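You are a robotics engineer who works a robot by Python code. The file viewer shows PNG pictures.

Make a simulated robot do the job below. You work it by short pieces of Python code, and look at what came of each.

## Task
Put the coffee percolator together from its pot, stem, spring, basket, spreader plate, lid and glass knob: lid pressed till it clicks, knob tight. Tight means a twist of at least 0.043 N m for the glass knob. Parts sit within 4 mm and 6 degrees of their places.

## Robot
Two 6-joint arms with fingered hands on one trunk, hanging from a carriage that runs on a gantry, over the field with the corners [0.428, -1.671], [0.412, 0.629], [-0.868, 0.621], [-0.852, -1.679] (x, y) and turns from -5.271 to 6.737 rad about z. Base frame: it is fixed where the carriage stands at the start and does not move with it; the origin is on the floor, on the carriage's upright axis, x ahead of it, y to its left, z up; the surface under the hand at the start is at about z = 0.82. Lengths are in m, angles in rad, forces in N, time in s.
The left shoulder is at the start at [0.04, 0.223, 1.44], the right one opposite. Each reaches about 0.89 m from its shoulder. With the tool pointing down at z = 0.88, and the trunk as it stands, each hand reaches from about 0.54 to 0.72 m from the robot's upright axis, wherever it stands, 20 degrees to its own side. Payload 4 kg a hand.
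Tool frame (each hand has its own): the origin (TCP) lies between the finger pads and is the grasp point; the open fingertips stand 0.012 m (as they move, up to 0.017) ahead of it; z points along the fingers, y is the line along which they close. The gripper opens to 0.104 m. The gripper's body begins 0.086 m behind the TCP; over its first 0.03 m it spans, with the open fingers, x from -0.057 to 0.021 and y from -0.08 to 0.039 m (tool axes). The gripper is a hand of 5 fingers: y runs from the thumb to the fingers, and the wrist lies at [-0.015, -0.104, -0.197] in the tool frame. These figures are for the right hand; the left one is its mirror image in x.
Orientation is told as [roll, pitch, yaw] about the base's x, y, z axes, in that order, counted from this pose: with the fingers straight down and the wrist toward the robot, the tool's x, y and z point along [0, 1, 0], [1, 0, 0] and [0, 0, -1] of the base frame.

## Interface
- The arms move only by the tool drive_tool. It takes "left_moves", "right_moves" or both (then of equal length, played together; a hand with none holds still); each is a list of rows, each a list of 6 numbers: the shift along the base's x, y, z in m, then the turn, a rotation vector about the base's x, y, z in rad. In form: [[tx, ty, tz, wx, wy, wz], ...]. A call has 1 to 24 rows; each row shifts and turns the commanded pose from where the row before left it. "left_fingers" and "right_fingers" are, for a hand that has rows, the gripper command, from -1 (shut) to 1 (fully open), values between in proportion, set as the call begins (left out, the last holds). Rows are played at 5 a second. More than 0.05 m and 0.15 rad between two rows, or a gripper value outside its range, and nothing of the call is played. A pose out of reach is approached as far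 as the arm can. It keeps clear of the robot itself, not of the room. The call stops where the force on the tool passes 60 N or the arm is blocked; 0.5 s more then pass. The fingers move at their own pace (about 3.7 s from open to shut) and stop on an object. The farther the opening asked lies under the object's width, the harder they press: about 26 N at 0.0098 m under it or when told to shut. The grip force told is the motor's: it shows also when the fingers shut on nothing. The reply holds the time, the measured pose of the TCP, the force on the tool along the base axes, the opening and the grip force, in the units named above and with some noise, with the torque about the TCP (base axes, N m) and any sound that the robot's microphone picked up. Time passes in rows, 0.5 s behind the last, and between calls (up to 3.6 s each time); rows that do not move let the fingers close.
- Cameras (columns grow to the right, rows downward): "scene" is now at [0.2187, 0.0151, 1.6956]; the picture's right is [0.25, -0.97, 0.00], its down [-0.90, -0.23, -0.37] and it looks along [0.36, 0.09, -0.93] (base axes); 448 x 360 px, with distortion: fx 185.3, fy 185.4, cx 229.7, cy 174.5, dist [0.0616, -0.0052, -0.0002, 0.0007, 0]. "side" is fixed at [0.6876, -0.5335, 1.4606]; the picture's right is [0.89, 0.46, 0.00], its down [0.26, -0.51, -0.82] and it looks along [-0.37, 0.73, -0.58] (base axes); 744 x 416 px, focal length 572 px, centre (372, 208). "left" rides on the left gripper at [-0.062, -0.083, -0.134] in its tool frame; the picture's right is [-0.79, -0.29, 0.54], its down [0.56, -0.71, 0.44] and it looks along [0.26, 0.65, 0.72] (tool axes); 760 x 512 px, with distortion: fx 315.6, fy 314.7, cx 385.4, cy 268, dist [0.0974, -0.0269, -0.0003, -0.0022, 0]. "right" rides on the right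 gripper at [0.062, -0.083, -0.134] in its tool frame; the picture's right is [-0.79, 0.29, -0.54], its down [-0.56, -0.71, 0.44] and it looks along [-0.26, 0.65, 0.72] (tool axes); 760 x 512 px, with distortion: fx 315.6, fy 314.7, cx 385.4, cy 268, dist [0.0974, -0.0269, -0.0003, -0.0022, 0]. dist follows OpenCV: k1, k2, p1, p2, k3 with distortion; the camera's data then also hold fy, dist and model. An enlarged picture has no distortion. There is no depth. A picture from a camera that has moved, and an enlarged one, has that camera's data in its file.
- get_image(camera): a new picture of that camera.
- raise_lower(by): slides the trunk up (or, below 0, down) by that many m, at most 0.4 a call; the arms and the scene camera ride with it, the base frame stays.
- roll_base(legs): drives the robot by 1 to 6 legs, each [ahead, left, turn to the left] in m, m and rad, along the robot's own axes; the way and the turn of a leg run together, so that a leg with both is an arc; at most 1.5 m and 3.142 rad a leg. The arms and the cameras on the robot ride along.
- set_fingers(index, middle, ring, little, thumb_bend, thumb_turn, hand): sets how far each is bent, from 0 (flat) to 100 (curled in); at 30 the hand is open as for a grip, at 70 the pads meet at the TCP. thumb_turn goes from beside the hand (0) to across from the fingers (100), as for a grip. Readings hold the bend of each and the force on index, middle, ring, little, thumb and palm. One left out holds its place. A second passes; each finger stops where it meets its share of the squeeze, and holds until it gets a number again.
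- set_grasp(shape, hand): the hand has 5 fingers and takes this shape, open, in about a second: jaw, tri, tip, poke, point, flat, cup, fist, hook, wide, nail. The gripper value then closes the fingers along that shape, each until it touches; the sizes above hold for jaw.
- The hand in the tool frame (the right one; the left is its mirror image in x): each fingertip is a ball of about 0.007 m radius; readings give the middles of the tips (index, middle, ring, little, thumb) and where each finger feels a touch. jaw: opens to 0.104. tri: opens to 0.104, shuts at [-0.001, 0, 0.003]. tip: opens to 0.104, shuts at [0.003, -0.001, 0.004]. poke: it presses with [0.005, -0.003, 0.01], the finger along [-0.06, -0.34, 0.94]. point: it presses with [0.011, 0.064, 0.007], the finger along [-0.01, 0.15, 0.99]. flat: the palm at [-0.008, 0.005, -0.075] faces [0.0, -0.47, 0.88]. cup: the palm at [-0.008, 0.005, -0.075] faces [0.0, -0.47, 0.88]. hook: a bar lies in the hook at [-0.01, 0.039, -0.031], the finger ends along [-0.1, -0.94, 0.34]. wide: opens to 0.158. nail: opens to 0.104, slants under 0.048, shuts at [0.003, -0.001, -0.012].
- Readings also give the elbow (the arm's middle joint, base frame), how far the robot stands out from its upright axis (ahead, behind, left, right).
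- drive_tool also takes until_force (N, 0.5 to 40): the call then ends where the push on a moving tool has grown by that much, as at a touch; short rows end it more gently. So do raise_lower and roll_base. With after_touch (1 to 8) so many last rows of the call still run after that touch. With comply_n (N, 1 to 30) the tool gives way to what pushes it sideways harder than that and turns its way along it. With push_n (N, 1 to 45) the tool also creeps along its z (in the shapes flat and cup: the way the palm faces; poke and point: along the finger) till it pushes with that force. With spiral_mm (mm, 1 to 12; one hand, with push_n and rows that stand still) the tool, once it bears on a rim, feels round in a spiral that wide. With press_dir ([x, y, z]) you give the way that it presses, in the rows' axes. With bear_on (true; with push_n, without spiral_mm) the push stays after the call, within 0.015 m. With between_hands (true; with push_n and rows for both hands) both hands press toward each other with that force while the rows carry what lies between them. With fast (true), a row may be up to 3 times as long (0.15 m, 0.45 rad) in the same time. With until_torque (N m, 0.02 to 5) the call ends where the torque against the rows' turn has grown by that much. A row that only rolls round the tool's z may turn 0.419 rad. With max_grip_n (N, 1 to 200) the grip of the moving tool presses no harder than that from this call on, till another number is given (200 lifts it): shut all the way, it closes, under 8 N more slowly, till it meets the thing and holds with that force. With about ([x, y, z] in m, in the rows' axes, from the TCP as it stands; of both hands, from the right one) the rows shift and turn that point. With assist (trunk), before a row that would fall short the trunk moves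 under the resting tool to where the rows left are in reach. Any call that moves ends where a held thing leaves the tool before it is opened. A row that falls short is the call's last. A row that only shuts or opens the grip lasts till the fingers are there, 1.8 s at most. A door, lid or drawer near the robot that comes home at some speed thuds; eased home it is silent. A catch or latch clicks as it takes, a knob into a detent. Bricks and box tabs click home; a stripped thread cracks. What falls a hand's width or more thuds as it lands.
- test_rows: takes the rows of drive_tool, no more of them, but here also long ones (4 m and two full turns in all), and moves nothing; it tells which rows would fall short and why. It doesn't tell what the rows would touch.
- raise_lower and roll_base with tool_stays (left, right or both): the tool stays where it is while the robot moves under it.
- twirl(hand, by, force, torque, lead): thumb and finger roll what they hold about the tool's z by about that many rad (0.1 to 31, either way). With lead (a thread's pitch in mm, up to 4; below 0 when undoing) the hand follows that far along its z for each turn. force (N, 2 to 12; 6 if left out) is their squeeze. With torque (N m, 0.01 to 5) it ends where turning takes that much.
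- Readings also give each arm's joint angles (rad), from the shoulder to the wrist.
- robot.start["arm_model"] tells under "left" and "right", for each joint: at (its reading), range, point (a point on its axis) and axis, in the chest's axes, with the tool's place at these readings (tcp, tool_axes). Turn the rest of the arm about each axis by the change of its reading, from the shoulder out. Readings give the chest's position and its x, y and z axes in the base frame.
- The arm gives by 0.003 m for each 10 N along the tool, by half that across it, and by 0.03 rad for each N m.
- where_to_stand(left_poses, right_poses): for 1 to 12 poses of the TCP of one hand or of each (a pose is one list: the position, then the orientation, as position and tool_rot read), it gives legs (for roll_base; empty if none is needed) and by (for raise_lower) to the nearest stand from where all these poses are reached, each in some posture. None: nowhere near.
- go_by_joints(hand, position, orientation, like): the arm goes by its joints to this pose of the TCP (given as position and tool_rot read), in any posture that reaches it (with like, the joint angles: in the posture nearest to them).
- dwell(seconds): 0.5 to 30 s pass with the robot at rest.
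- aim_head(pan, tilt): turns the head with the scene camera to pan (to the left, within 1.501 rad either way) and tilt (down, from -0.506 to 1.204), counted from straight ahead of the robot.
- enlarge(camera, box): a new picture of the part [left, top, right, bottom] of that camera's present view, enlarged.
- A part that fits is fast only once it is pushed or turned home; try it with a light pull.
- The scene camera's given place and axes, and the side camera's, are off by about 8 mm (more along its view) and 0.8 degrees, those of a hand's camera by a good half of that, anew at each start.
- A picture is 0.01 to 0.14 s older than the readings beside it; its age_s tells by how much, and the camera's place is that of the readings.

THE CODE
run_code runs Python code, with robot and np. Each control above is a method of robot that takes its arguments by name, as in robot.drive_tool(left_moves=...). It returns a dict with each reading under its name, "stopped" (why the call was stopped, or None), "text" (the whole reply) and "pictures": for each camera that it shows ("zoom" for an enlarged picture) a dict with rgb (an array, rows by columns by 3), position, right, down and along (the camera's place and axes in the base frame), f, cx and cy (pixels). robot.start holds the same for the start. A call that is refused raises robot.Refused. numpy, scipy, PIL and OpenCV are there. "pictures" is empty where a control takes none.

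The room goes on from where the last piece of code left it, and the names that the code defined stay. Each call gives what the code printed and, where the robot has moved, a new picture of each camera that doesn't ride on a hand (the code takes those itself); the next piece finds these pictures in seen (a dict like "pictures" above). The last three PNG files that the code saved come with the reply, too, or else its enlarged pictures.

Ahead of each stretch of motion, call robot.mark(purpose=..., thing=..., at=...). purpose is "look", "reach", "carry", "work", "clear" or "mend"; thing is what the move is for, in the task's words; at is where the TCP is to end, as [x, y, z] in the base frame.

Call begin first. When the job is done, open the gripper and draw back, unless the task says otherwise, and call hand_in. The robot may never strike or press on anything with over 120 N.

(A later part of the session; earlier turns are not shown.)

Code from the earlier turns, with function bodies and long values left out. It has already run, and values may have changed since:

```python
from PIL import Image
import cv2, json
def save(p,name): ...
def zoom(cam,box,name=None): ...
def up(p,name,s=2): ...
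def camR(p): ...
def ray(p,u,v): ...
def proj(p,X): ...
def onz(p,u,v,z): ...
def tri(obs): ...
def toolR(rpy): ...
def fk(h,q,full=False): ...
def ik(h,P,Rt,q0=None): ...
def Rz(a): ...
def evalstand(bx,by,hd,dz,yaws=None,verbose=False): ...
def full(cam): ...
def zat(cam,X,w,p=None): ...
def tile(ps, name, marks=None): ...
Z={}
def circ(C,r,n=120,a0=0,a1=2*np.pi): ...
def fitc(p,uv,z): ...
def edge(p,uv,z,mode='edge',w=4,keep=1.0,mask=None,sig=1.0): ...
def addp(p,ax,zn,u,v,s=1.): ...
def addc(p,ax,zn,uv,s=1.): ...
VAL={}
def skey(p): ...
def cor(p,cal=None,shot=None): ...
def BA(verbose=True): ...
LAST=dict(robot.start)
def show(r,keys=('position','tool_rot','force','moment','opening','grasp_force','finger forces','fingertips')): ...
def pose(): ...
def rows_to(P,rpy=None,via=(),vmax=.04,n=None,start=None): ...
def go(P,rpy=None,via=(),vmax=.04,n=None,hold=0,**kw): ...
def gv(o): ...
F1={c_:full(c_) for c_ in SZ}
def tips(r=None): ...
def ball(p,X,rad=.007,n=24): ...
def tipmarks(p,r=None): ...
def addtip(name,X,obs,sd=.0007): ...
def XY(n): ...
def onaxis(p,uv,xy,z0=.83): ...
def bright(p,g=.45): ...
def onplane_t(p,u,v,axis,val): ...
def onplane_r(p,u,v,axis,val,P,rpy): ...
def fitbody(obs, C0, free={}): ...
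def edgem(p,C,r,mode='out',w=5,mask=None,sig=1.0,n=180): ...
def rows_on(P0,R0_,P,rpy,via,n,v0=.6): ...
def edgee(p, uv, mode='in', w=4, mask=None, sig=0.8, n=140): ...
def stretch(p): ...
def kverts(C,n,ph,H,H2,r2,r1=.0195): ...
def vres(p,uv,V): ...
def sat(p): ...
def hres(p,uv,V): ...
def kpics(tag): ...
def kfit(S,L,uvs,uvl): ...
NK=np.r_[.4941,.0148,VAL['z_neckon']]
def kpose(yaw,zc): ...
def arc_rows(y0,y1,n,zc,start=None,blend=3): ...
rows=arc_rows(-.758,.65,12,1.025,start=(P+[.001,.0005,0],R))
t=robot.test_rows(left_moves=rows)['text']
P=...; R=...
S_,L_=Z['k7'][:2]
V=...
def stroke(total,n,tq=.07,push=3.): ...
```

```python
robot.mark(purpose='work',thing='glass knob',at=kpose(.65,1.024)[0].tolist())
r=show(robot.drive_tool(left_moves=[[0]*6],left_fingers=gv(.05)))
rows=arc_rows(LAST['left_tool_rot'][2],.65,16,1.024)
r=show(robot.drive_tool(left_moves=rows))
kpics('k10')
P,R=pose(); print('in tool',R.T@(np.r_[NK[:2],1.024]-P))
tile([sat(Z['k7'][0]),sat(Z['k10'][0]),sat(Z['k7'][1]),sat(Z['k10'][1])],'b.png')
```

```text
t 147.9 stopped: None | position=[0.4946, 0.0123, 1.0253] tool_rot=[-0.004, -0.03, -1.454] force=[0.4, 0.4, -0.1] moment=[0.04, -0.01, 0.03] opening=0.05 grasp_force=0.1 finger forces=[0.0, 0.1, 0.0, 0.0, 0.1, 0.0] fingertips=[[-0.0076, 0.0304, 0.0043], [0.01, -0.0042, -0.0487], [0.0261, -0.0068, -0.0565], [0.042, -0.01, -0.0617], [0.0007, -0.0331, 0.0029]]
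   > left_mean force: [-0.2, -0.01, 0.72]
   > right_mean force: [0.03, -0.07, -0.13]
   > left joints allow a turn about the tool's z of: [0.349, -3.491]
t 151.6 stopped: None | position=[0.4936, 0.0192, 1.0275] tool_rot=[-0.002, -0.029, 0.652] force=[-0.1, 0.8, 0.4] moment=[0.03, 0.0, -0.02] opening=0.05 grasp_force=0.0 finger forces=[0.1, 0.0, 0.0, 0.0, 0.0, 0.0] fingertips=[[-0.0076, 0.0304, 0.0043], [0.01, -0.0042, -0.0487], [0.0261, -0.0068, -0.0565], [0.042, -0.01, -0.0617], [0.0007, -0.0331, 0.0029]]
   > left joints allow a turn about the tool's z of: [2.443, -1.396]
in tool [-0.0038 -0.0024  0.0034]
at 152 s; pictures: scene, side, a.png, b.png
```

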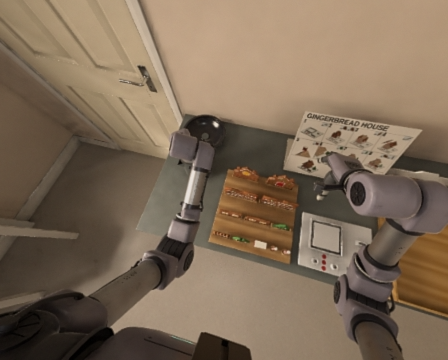

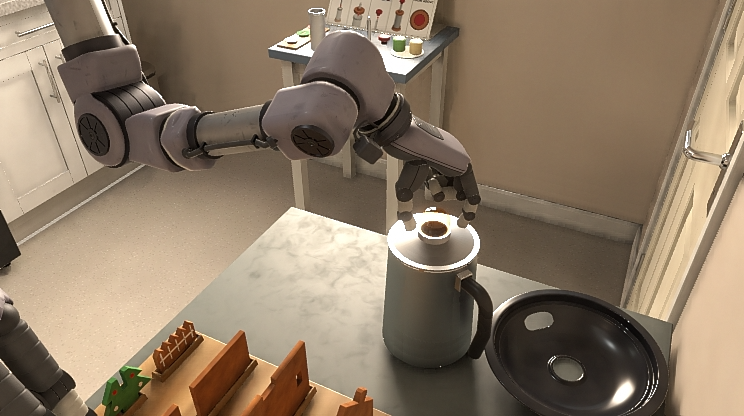

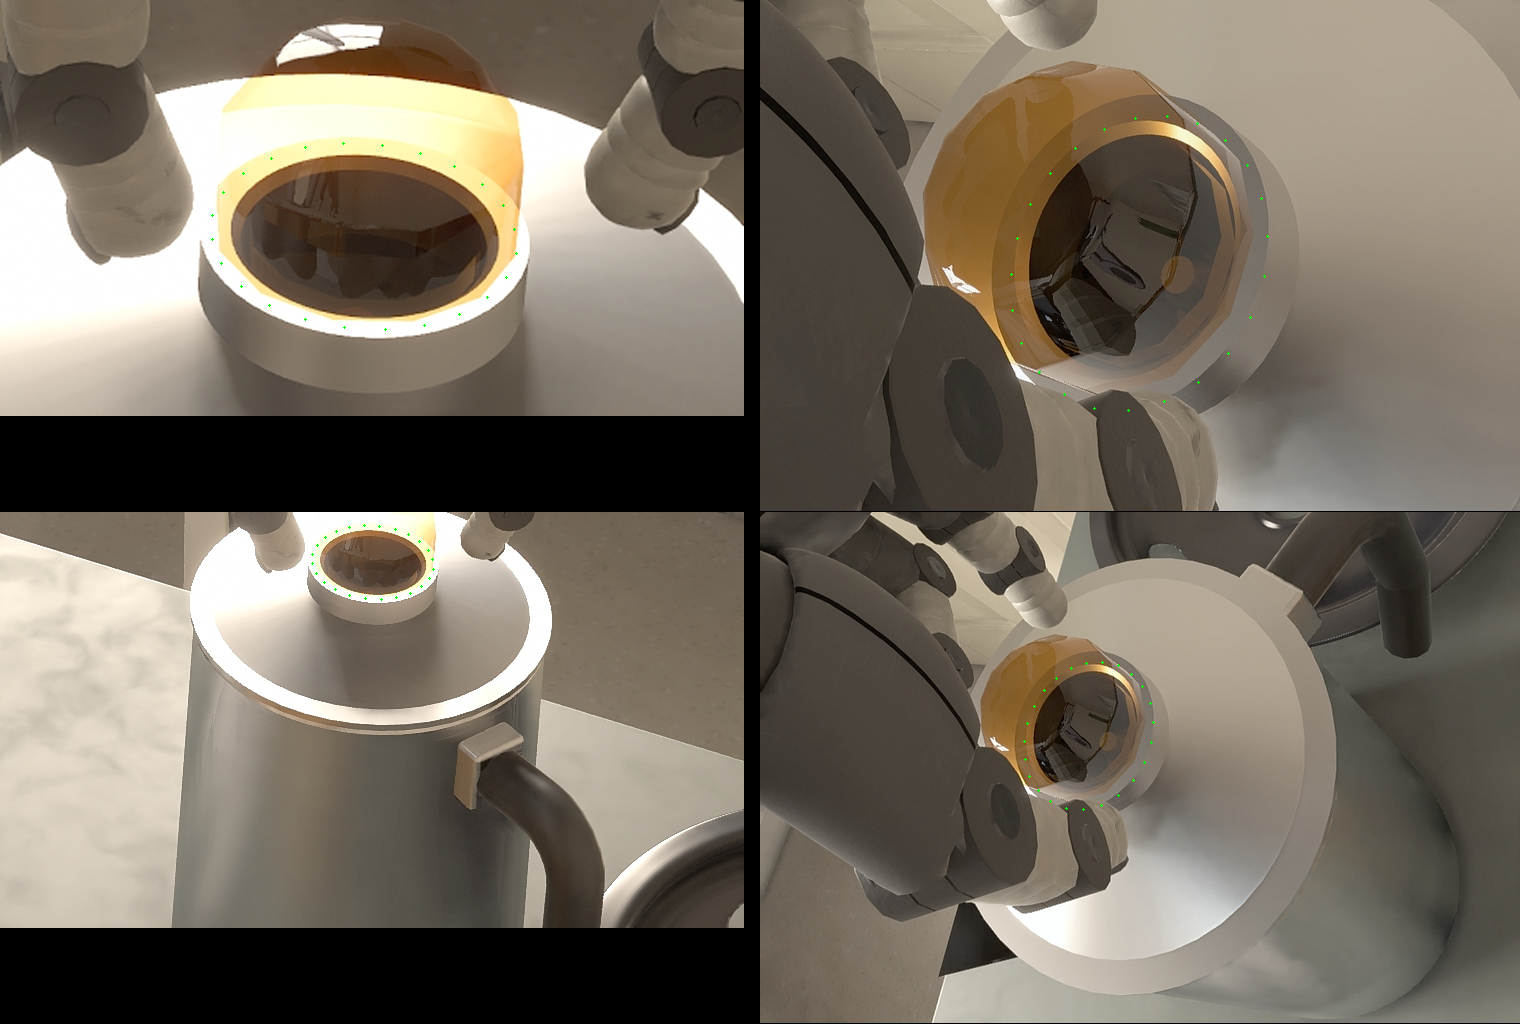

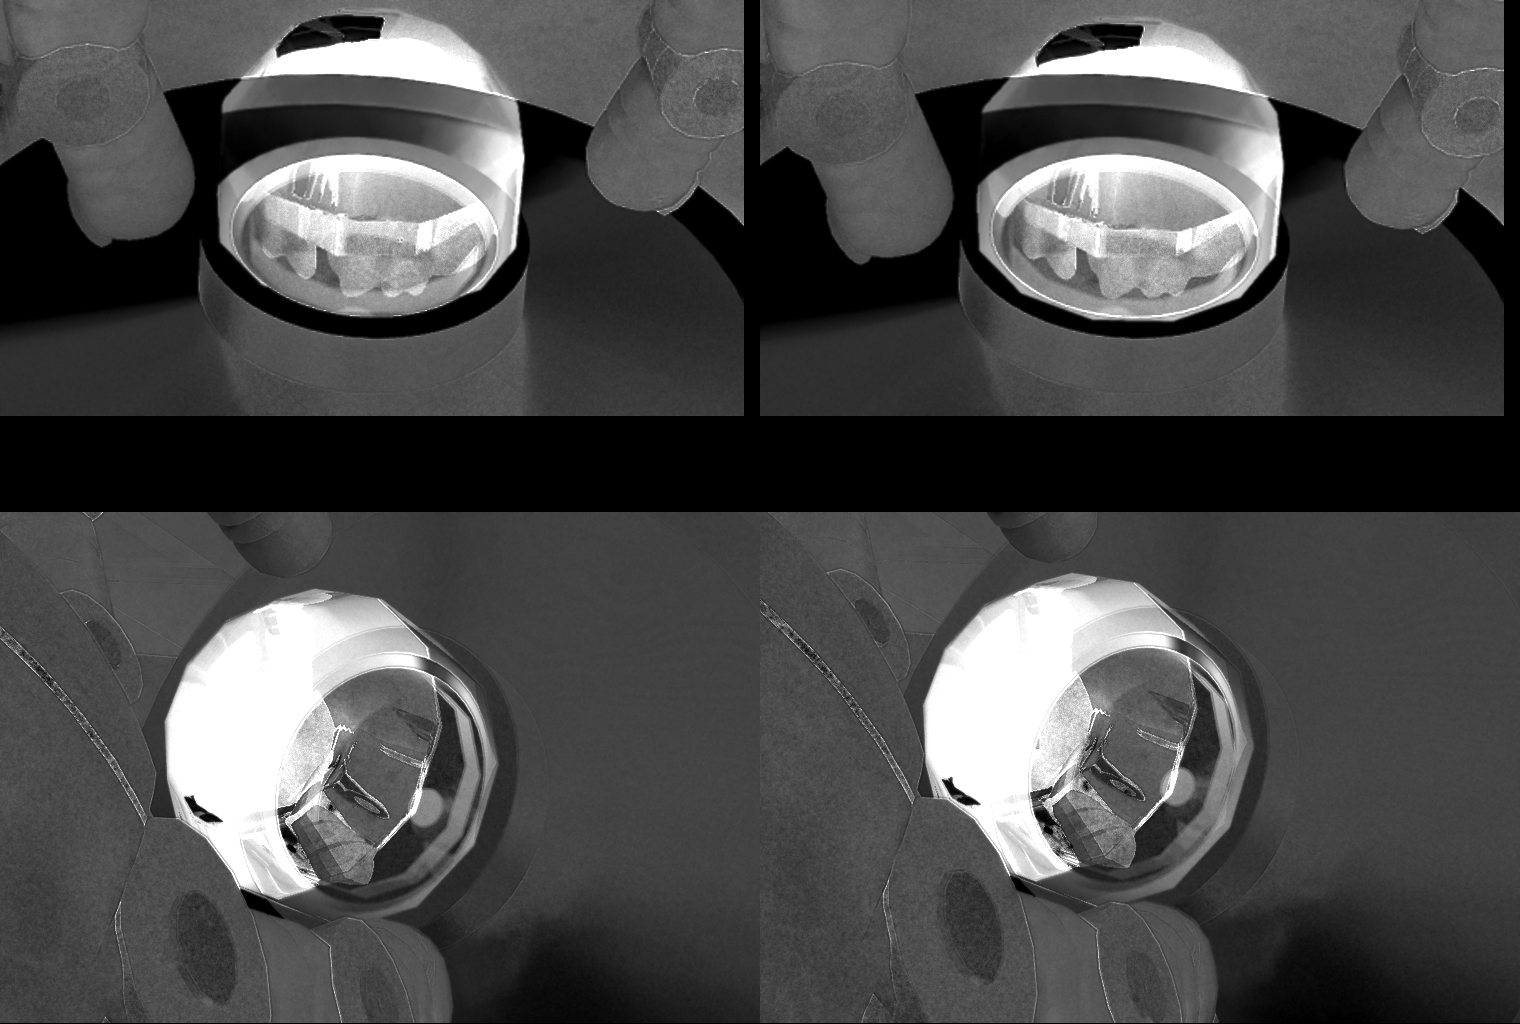

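```python
robot.mark(purpose='work',thing='glass knob',at=kpose(-1.,1.023)[0].tolist())
r=show(robot.drive_tool(left_moves=[[0]*6],left_fingers=-1,max_grip_n=4.5))
r=stroke(2.2,24)
kpics('k11')
```

```text
t 153.1 stopped: None | position=[0.4934, 0.0192, 1.0273] tool_rot=[-0.002, -0.027, 0.65] force=[1.2, 0.5, -0.1] moment=[-0.03, 0.01, 0.0] opening=0.0341 grasp_force=2.9 finger forces=[2.9, 0.1, 0.1, 0.0, 2.8, 0.1] fingertips=[[-0.007, 0.0209, 0.004], [0.0094, -0.0027, -0.0528], [0.0251, -0.0065, -0.0602], [0.0417, -0.0096, -0.0652], [-0.0002, -0.0276, 0.0028]]
   > left_mean force: [0.22, -0.06, 0.3]
   > left_touch: [[-0.0059, 0.0163, 0.0037], -, -, -, [-0.0013, -0.0222, 0.003]]
   > right_mean force: [0.1, -0.12, 0.07]
   > left joints allow a turn about the tool's z of: [2.443, -1.396]
t 157.3 stopped: stopped in row 17 (left hand): the torque grew by the amount asked; the commanded pose is now the measured one | position=[0.499, 0.0158, 1.0251] tool_rot=[0.0, -0.027, -0.859] force=[-1.2, -0.2, 0.6] moment=[-0.06, 0.03, 0.05] opening=0.0329 grasp_force=4.7 finger forces=[4.1, 0.0, 0.0, 0.0, 4.2, 0.0] fingertips=[[-0.0074, 0.0198, 0.0043], [0.0109, -0.0031, -0.0559], [0.0266, -0.0044, -0.0631], [0.0425, -0.0078, -0.0673], [-0.0002, -0.0276, 0.0028]]
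   > left_touch: [[-0.0074, 0.0154, 0.0037], -, -, -, [0.0003, -0.0225, 0.0027]]
   > left joints allow a turn about the tool's z of: [1.047, -2.967]
   > stopped in row 17 (left hand): the torque grew by the amount asked; the commanded pose is now the measured one
at 157 s; pictures: scene, side, a.png
```

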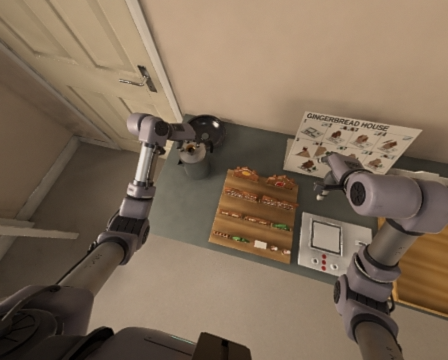

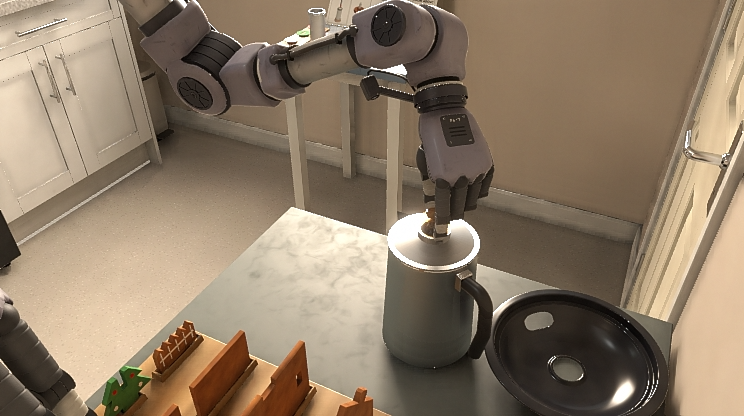

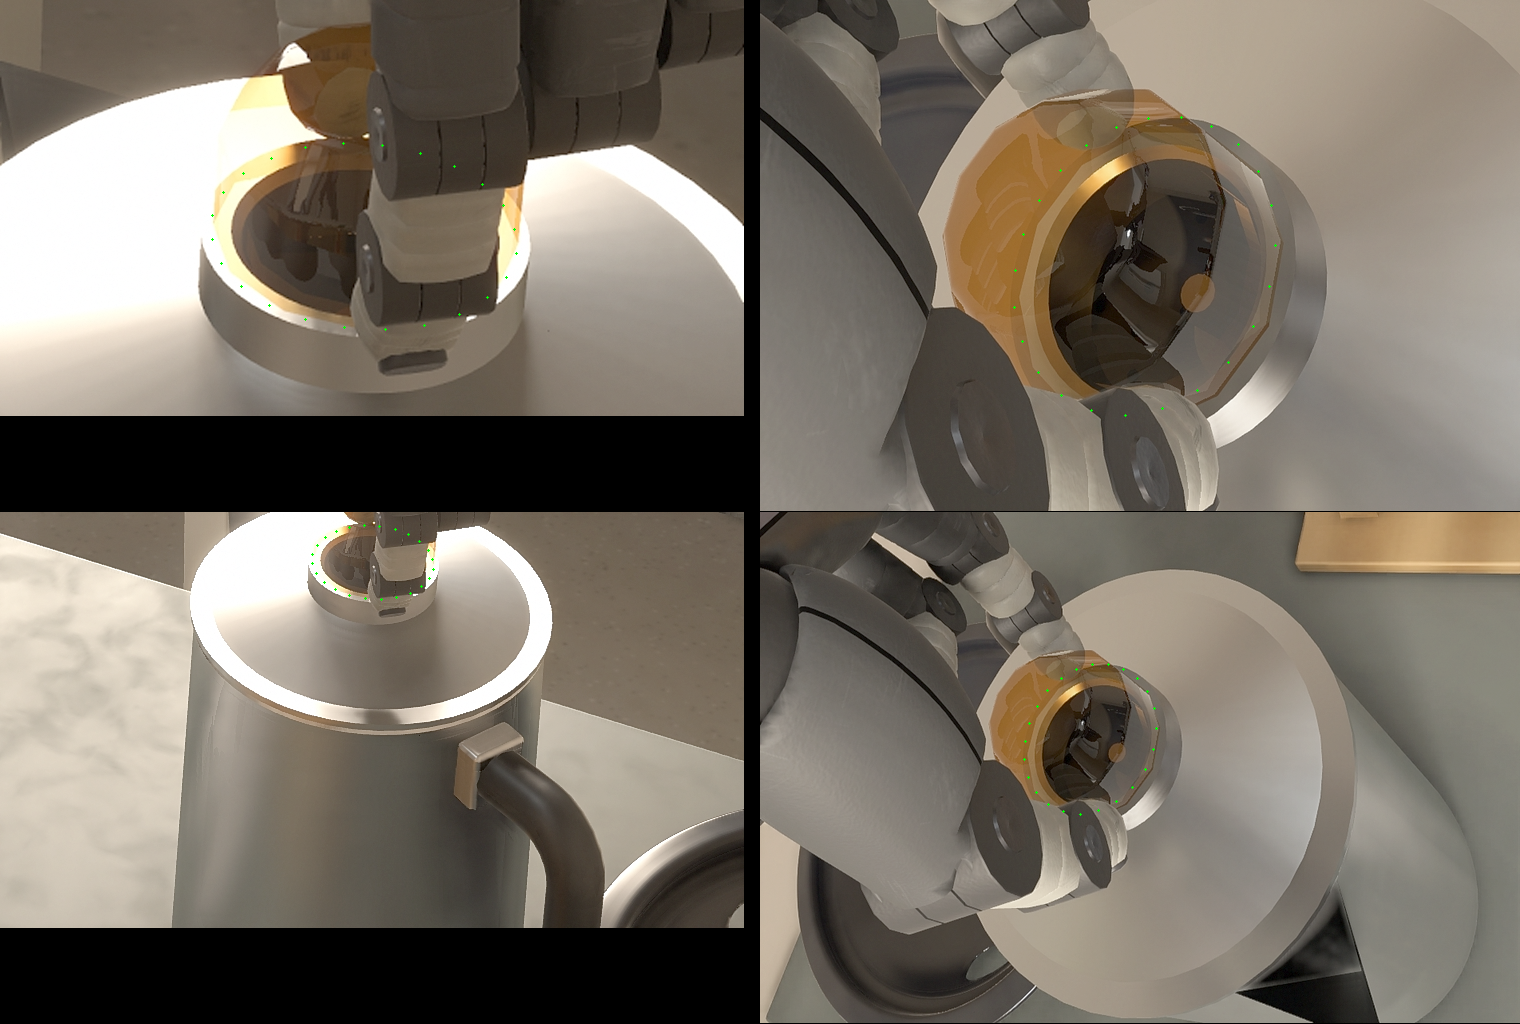

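```python
Ms=[];Fs=[]
for i in range(6):
    r=robot.dwell(seconds=.5); Ms.append(r['left_moment']); Fs.append(r['left_mean force'])
show(r); Ms=np.array(Ms); Fm=np.mean(Fs,0); P,R=pose()
print(Ms[:,2],Ms.mean(0),Fm,'about the knob axis',Ms.mean(0)[2]+np.cross(P-NK,Fm)[2])
```

```text
t 160.3 stopped: None | position=[0.499, 0.0158, 1.0251] tool_rot=[-0.002, -0.027, -0.862] force=[-0.6, 0.1, 1.6] moment=[-0.05, -0.01, 0.09] opening=0.0329 grasp_force=4.5 finger forces=[3.9, 0.1, 0.0, 0.0, 4.2, 0.0] fingertips=[[-0.0074, 0.0198, 0.0043], [0.0109, -0.0031, -0.0559], [0.0266, -0.0044, -0.0631], [0.0425, -0.0078, -0.0673], [-0.0002, -0.0276, 0.0028]]
   > left_mean force: [-0.77, -0.52, 1.09]
   > left_touch: [[-0.0083, 0.0154, 0.0046], -, -, -, [-0.0002, -0.0217, 0.0027]]
   > right_mean force: [0.0, -0.28, -0.09]
[0.07 0.06 0.04 0.05 0.04 0.09] [-0.0267 -0.0083  0.0583] [-1.02   -0.4317  0.58  ] about the knob axis 0.05723816666666665
at 160 s; pictures: scene, side
```

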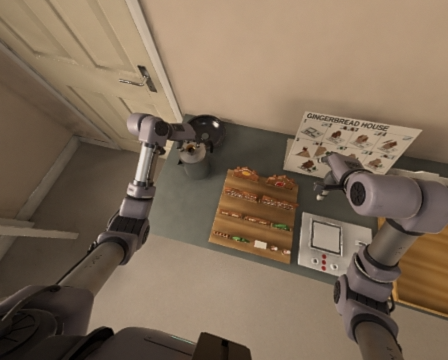

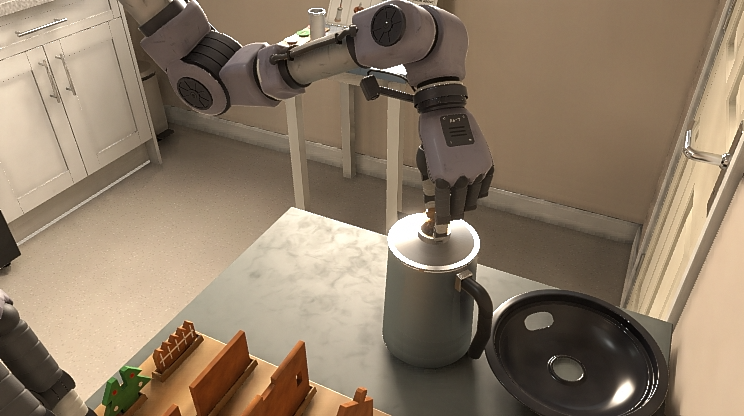

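```python
robot.mark(purpose='work',thing='glass knob',at=pose()[0].tolist())
r=stroke(.06,3,tq=.06,push=3.)
Ms=[r['left_moment']]
for i in range(4):
    r=robot.dwell(seconds=.5); Ms.append(r['left_moment'])
show(r); Ms=np.array(Ms); print(Ms[:,2],Ms.mean(0))
kpics('k12')
```

```text
t 161.2 stopped: None | position=[0.4984, 0.0154, 1.0247] tool_rot=[-0.002, -0.029, -0.923] force=[0.0, -0.5, 4.2] moment=[-0.05, 0.0, 0.1] opening=0.0331 grasp_force=4.2 finger forces=[4.6, 0.1, 0.0, 0.0, 4.8, 0.1] fingertips=[[-0.0074, 0.0198, 0.0043], [0.0109, -0.0031, -0.0559], [0.0266, -0.0044, -0.0631], [0.0425, -0.0078, -0.0673], [-0.0002, -0.0276, 0.0028]]
   > left_touch: [[-0.0074, 0.0148, 0.0045], -, -, -, [0.0003, -0.0218, 0.0031]]
   > left joints allow a turn about the tool's z of: [0.873, -3.142]
t 163.3 stopped: None | position=[0.4985, 0.0154, 1.0247] tool_rot=[-0.002, -0.029, -0.923] force=[-1.3, -1.1, 3.0] moment=[-0.01, 0.01, 0.11] opening=0.0331 grasp_force=4.1 finger forces=[4.5, 0.0, 0.0, 0.0, 4.8, 0.1] fingertips=[[-0.0074, 0.0198, 0.0043], [0.0109, -0.0031, -0.0559], [0.0266, -0.0044, -0.0631], [0.0425, -0.0078, -0.0673], [-0.0002, -0.0276, 0.0028]]
   > left_mean force: [-0.6, -0.21, 3.04]
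   > left_touch: [[-0.007, 0.0152, 0.0031], -, -, -, [-0.0003, -0.0224, 0.003]]
   > right_mean force: [0.11, -0.15, -0.1]
[0.1  0.11 0.12 0.12 0.11] [-0.012  0.     0.112]
at 163 s; pictures: scene, side, a.png
```

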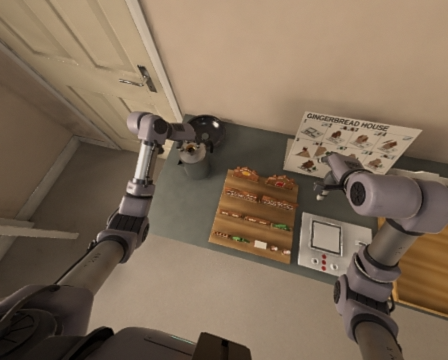

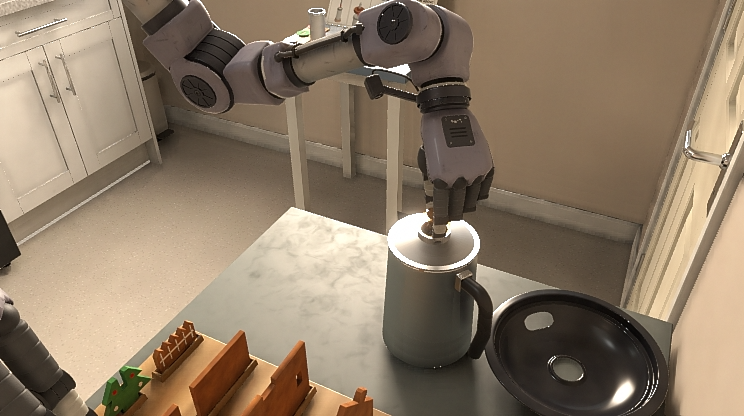

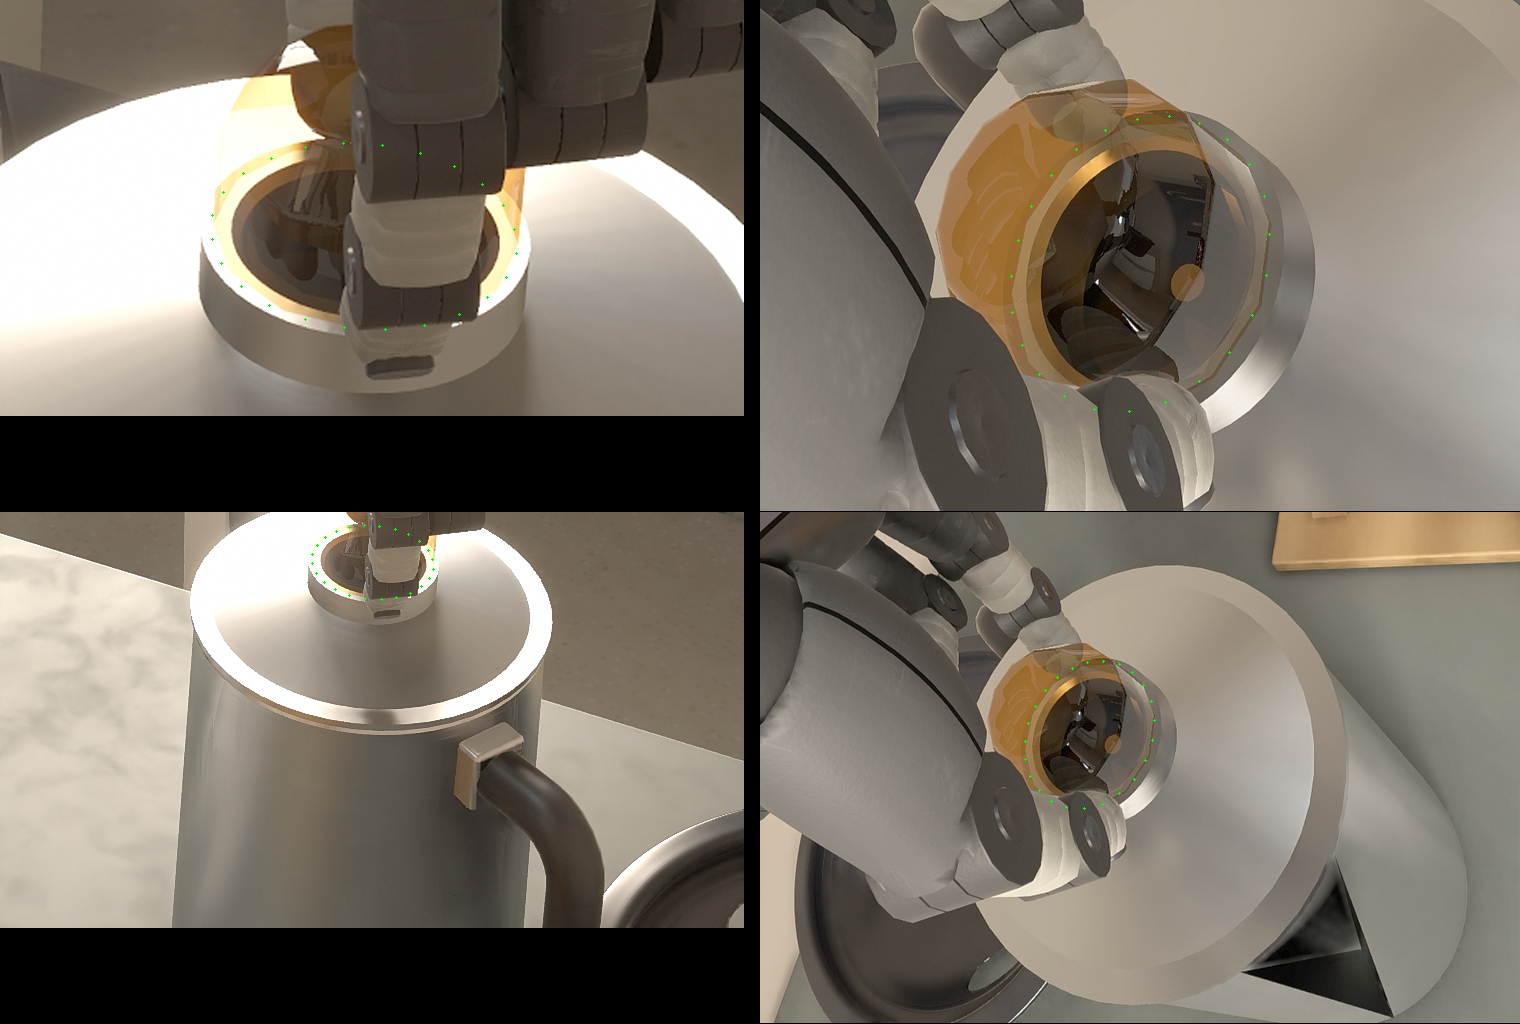

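```python
robot.mark(purpose='clear',thing='glass knob',at=[.48,.13,1.13])
r=show(robot.drive_tool(left_moves=[[0]*6],left_fingers=gv(.055)))
P,R=pose()
rows=rows_to([.48,.13,1.13],[0,0,-.5],via=[[P[0],P[1],1.12]],vmax=.03)
t=robot.test_rows(left_moves=rows)['text']; print(t)
if t.startswith('every row'):
    r=show(robot.drive_tool(left_moves=rows,left_fingers=1))
Z['end']=[zat('side',NK+[0,0,.0],.08),zat('scene',NK,.065),zat('side',NK+[0,0,.012],.045),zat('left',NK,.065)]
mk=lambda p:proj(cor(p),np.r_[circ(NK,.0195,24),circ(np.r_[NK[:2],VAL['z_lidon']],VAL['r_lid'],48),[np.r_[NK[:2],VAL['z_top']]]])
tile([bright(p,.7) for p in Z['end']],'a.png',[mk(p) for p in Z['end']])
Fe=full('side'); df=np.abs(cv2.GaussianBlur(Fe['rgb'].astype(float),(0,0),1)-cv2.GaussianBlur(F1['side']['rgb'].astype(float),(0,0),1)); Image.fromarray(np.clip(df*3,0,255).astype(np.uint8)).save('b.png')
```

```text
t 164.8 stopped: None | position=[0.499, 0.0142, 1.0243] tool_rot=[-0.001, -0.029, -0.923] force=[-0.3, 0.8, -0.8] moment=[0.02, 0.0, -0.01] opening=0.0561 grasp_force=0.0 finger forces=[0.0, 0.0, 0.1, 0.0, 0.0, 0.0] fingertips=[[-0.0089, 0.0342, 0.0041], [0.0104, -0.0042, -0.048], [0.026, -0.0071, -0.0557], [0.0421, -0.0097, -0.0618], [0.0, -0.0356, 0.0027]]
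   > left_mean force: [-0.14, -0.2, 0.97]
   > right_mean force: [0.11, 0.01, -0.1]
   > left joints allow a turn about the tool's z of: [0.873, -3.142]
every row is in reach
left fingertips at the last pose, as now bent (base frame): [[0.505, 0.106, 1.125], [0.481, 0.141, 1.177], [0.486, 0.157, 1.185], [0.492, 0.172, 1.191], [0.448, 0.148, 1.126]]
t 167.1 stopped: None | position=[0.4792, 0.1307, 1.131] tool_rot=[-0.001, 0.001, -0.503] force=[-0.4, 0.6, 1.2] moment=[0.03, 0.02, 0.01] opening=0.0973 grasp_force=0.1 finger forces=[0.1, 0.0, 0.0, 0.0, 0.1, 0.1] fingertips=[[-0.0113, 0.0557, 0.0042], [0.0102, -0.0041, -0.0465], [0.026, -0.0071, -0.0557], [0.0421, -0.0097, -0.0618], [0.0006, -0.0598, 0.002]]
   > left joints allow a turn about the tool's z of: [0.873, -2.094]
at 168 s; pictures: scene, side, a.png, b.png
```

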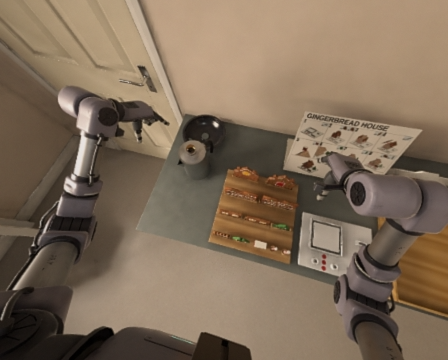

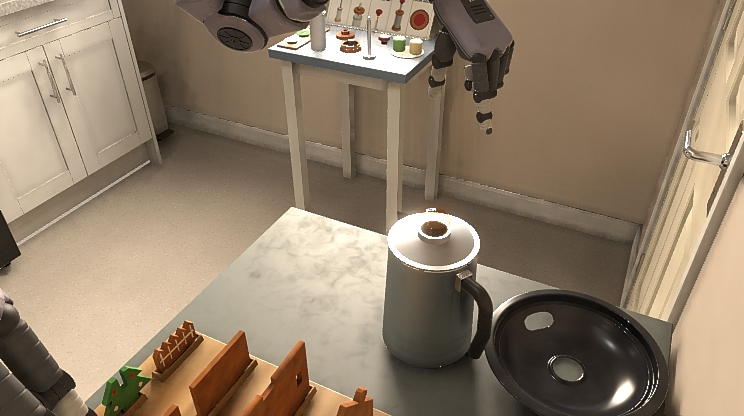

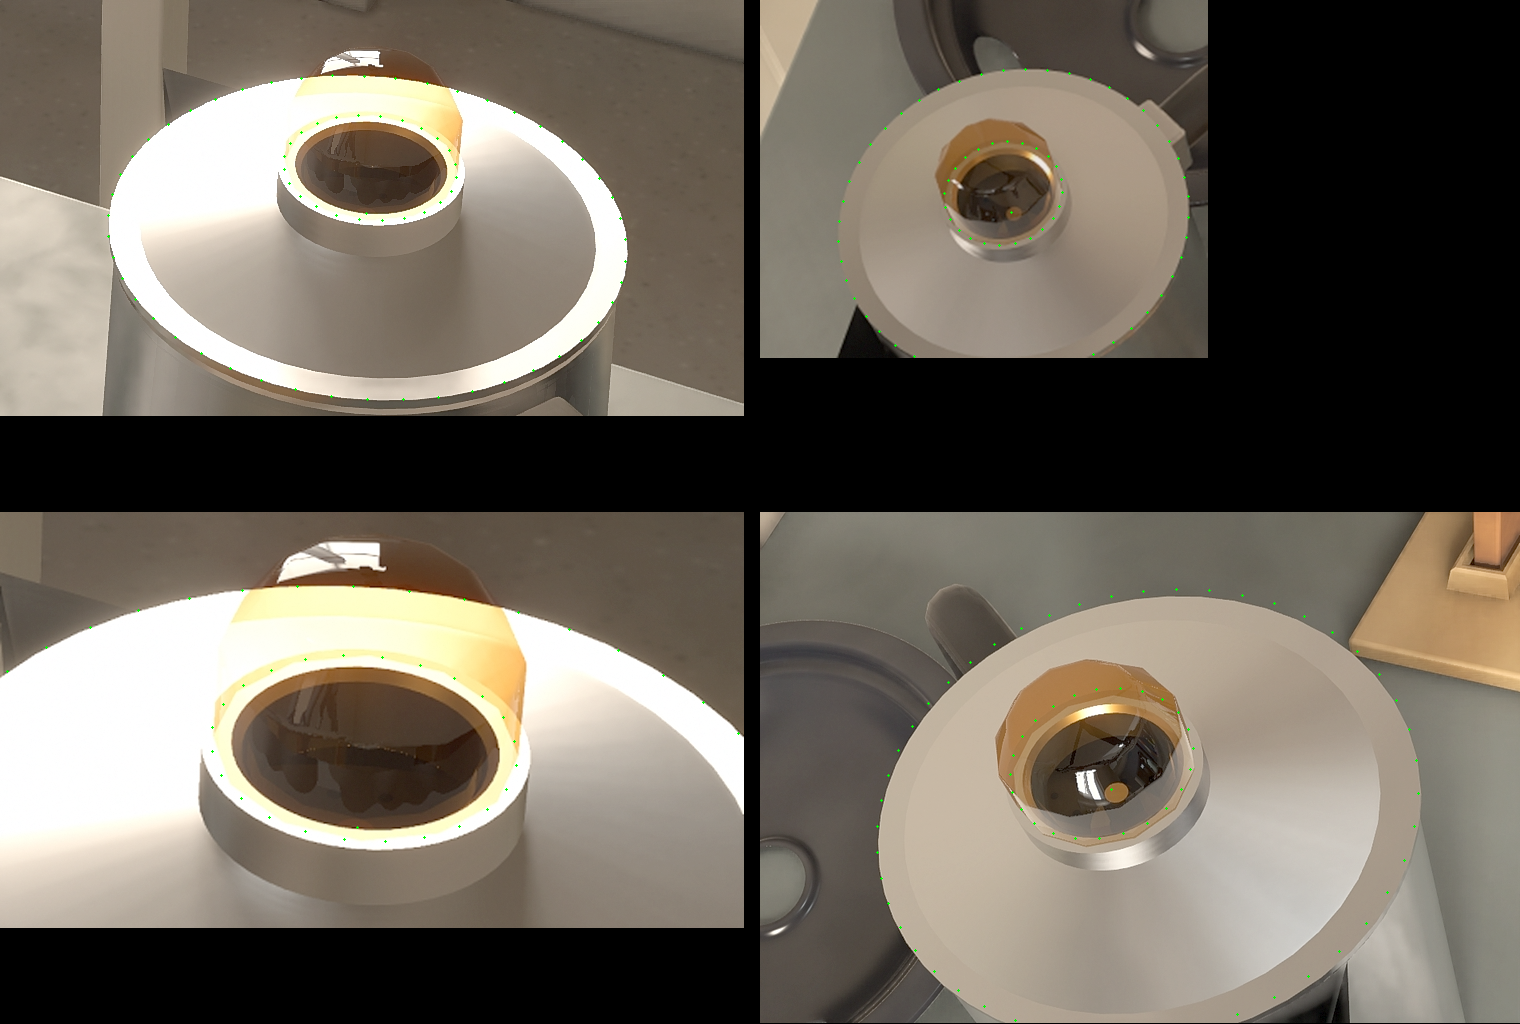

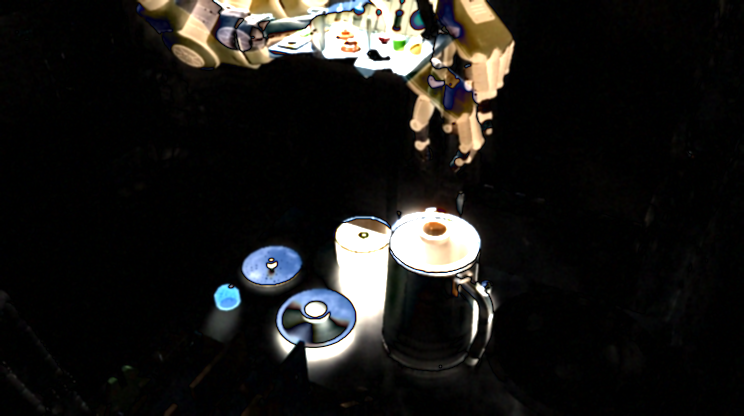

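Request:
hand_in()

```text
Handed in.
```

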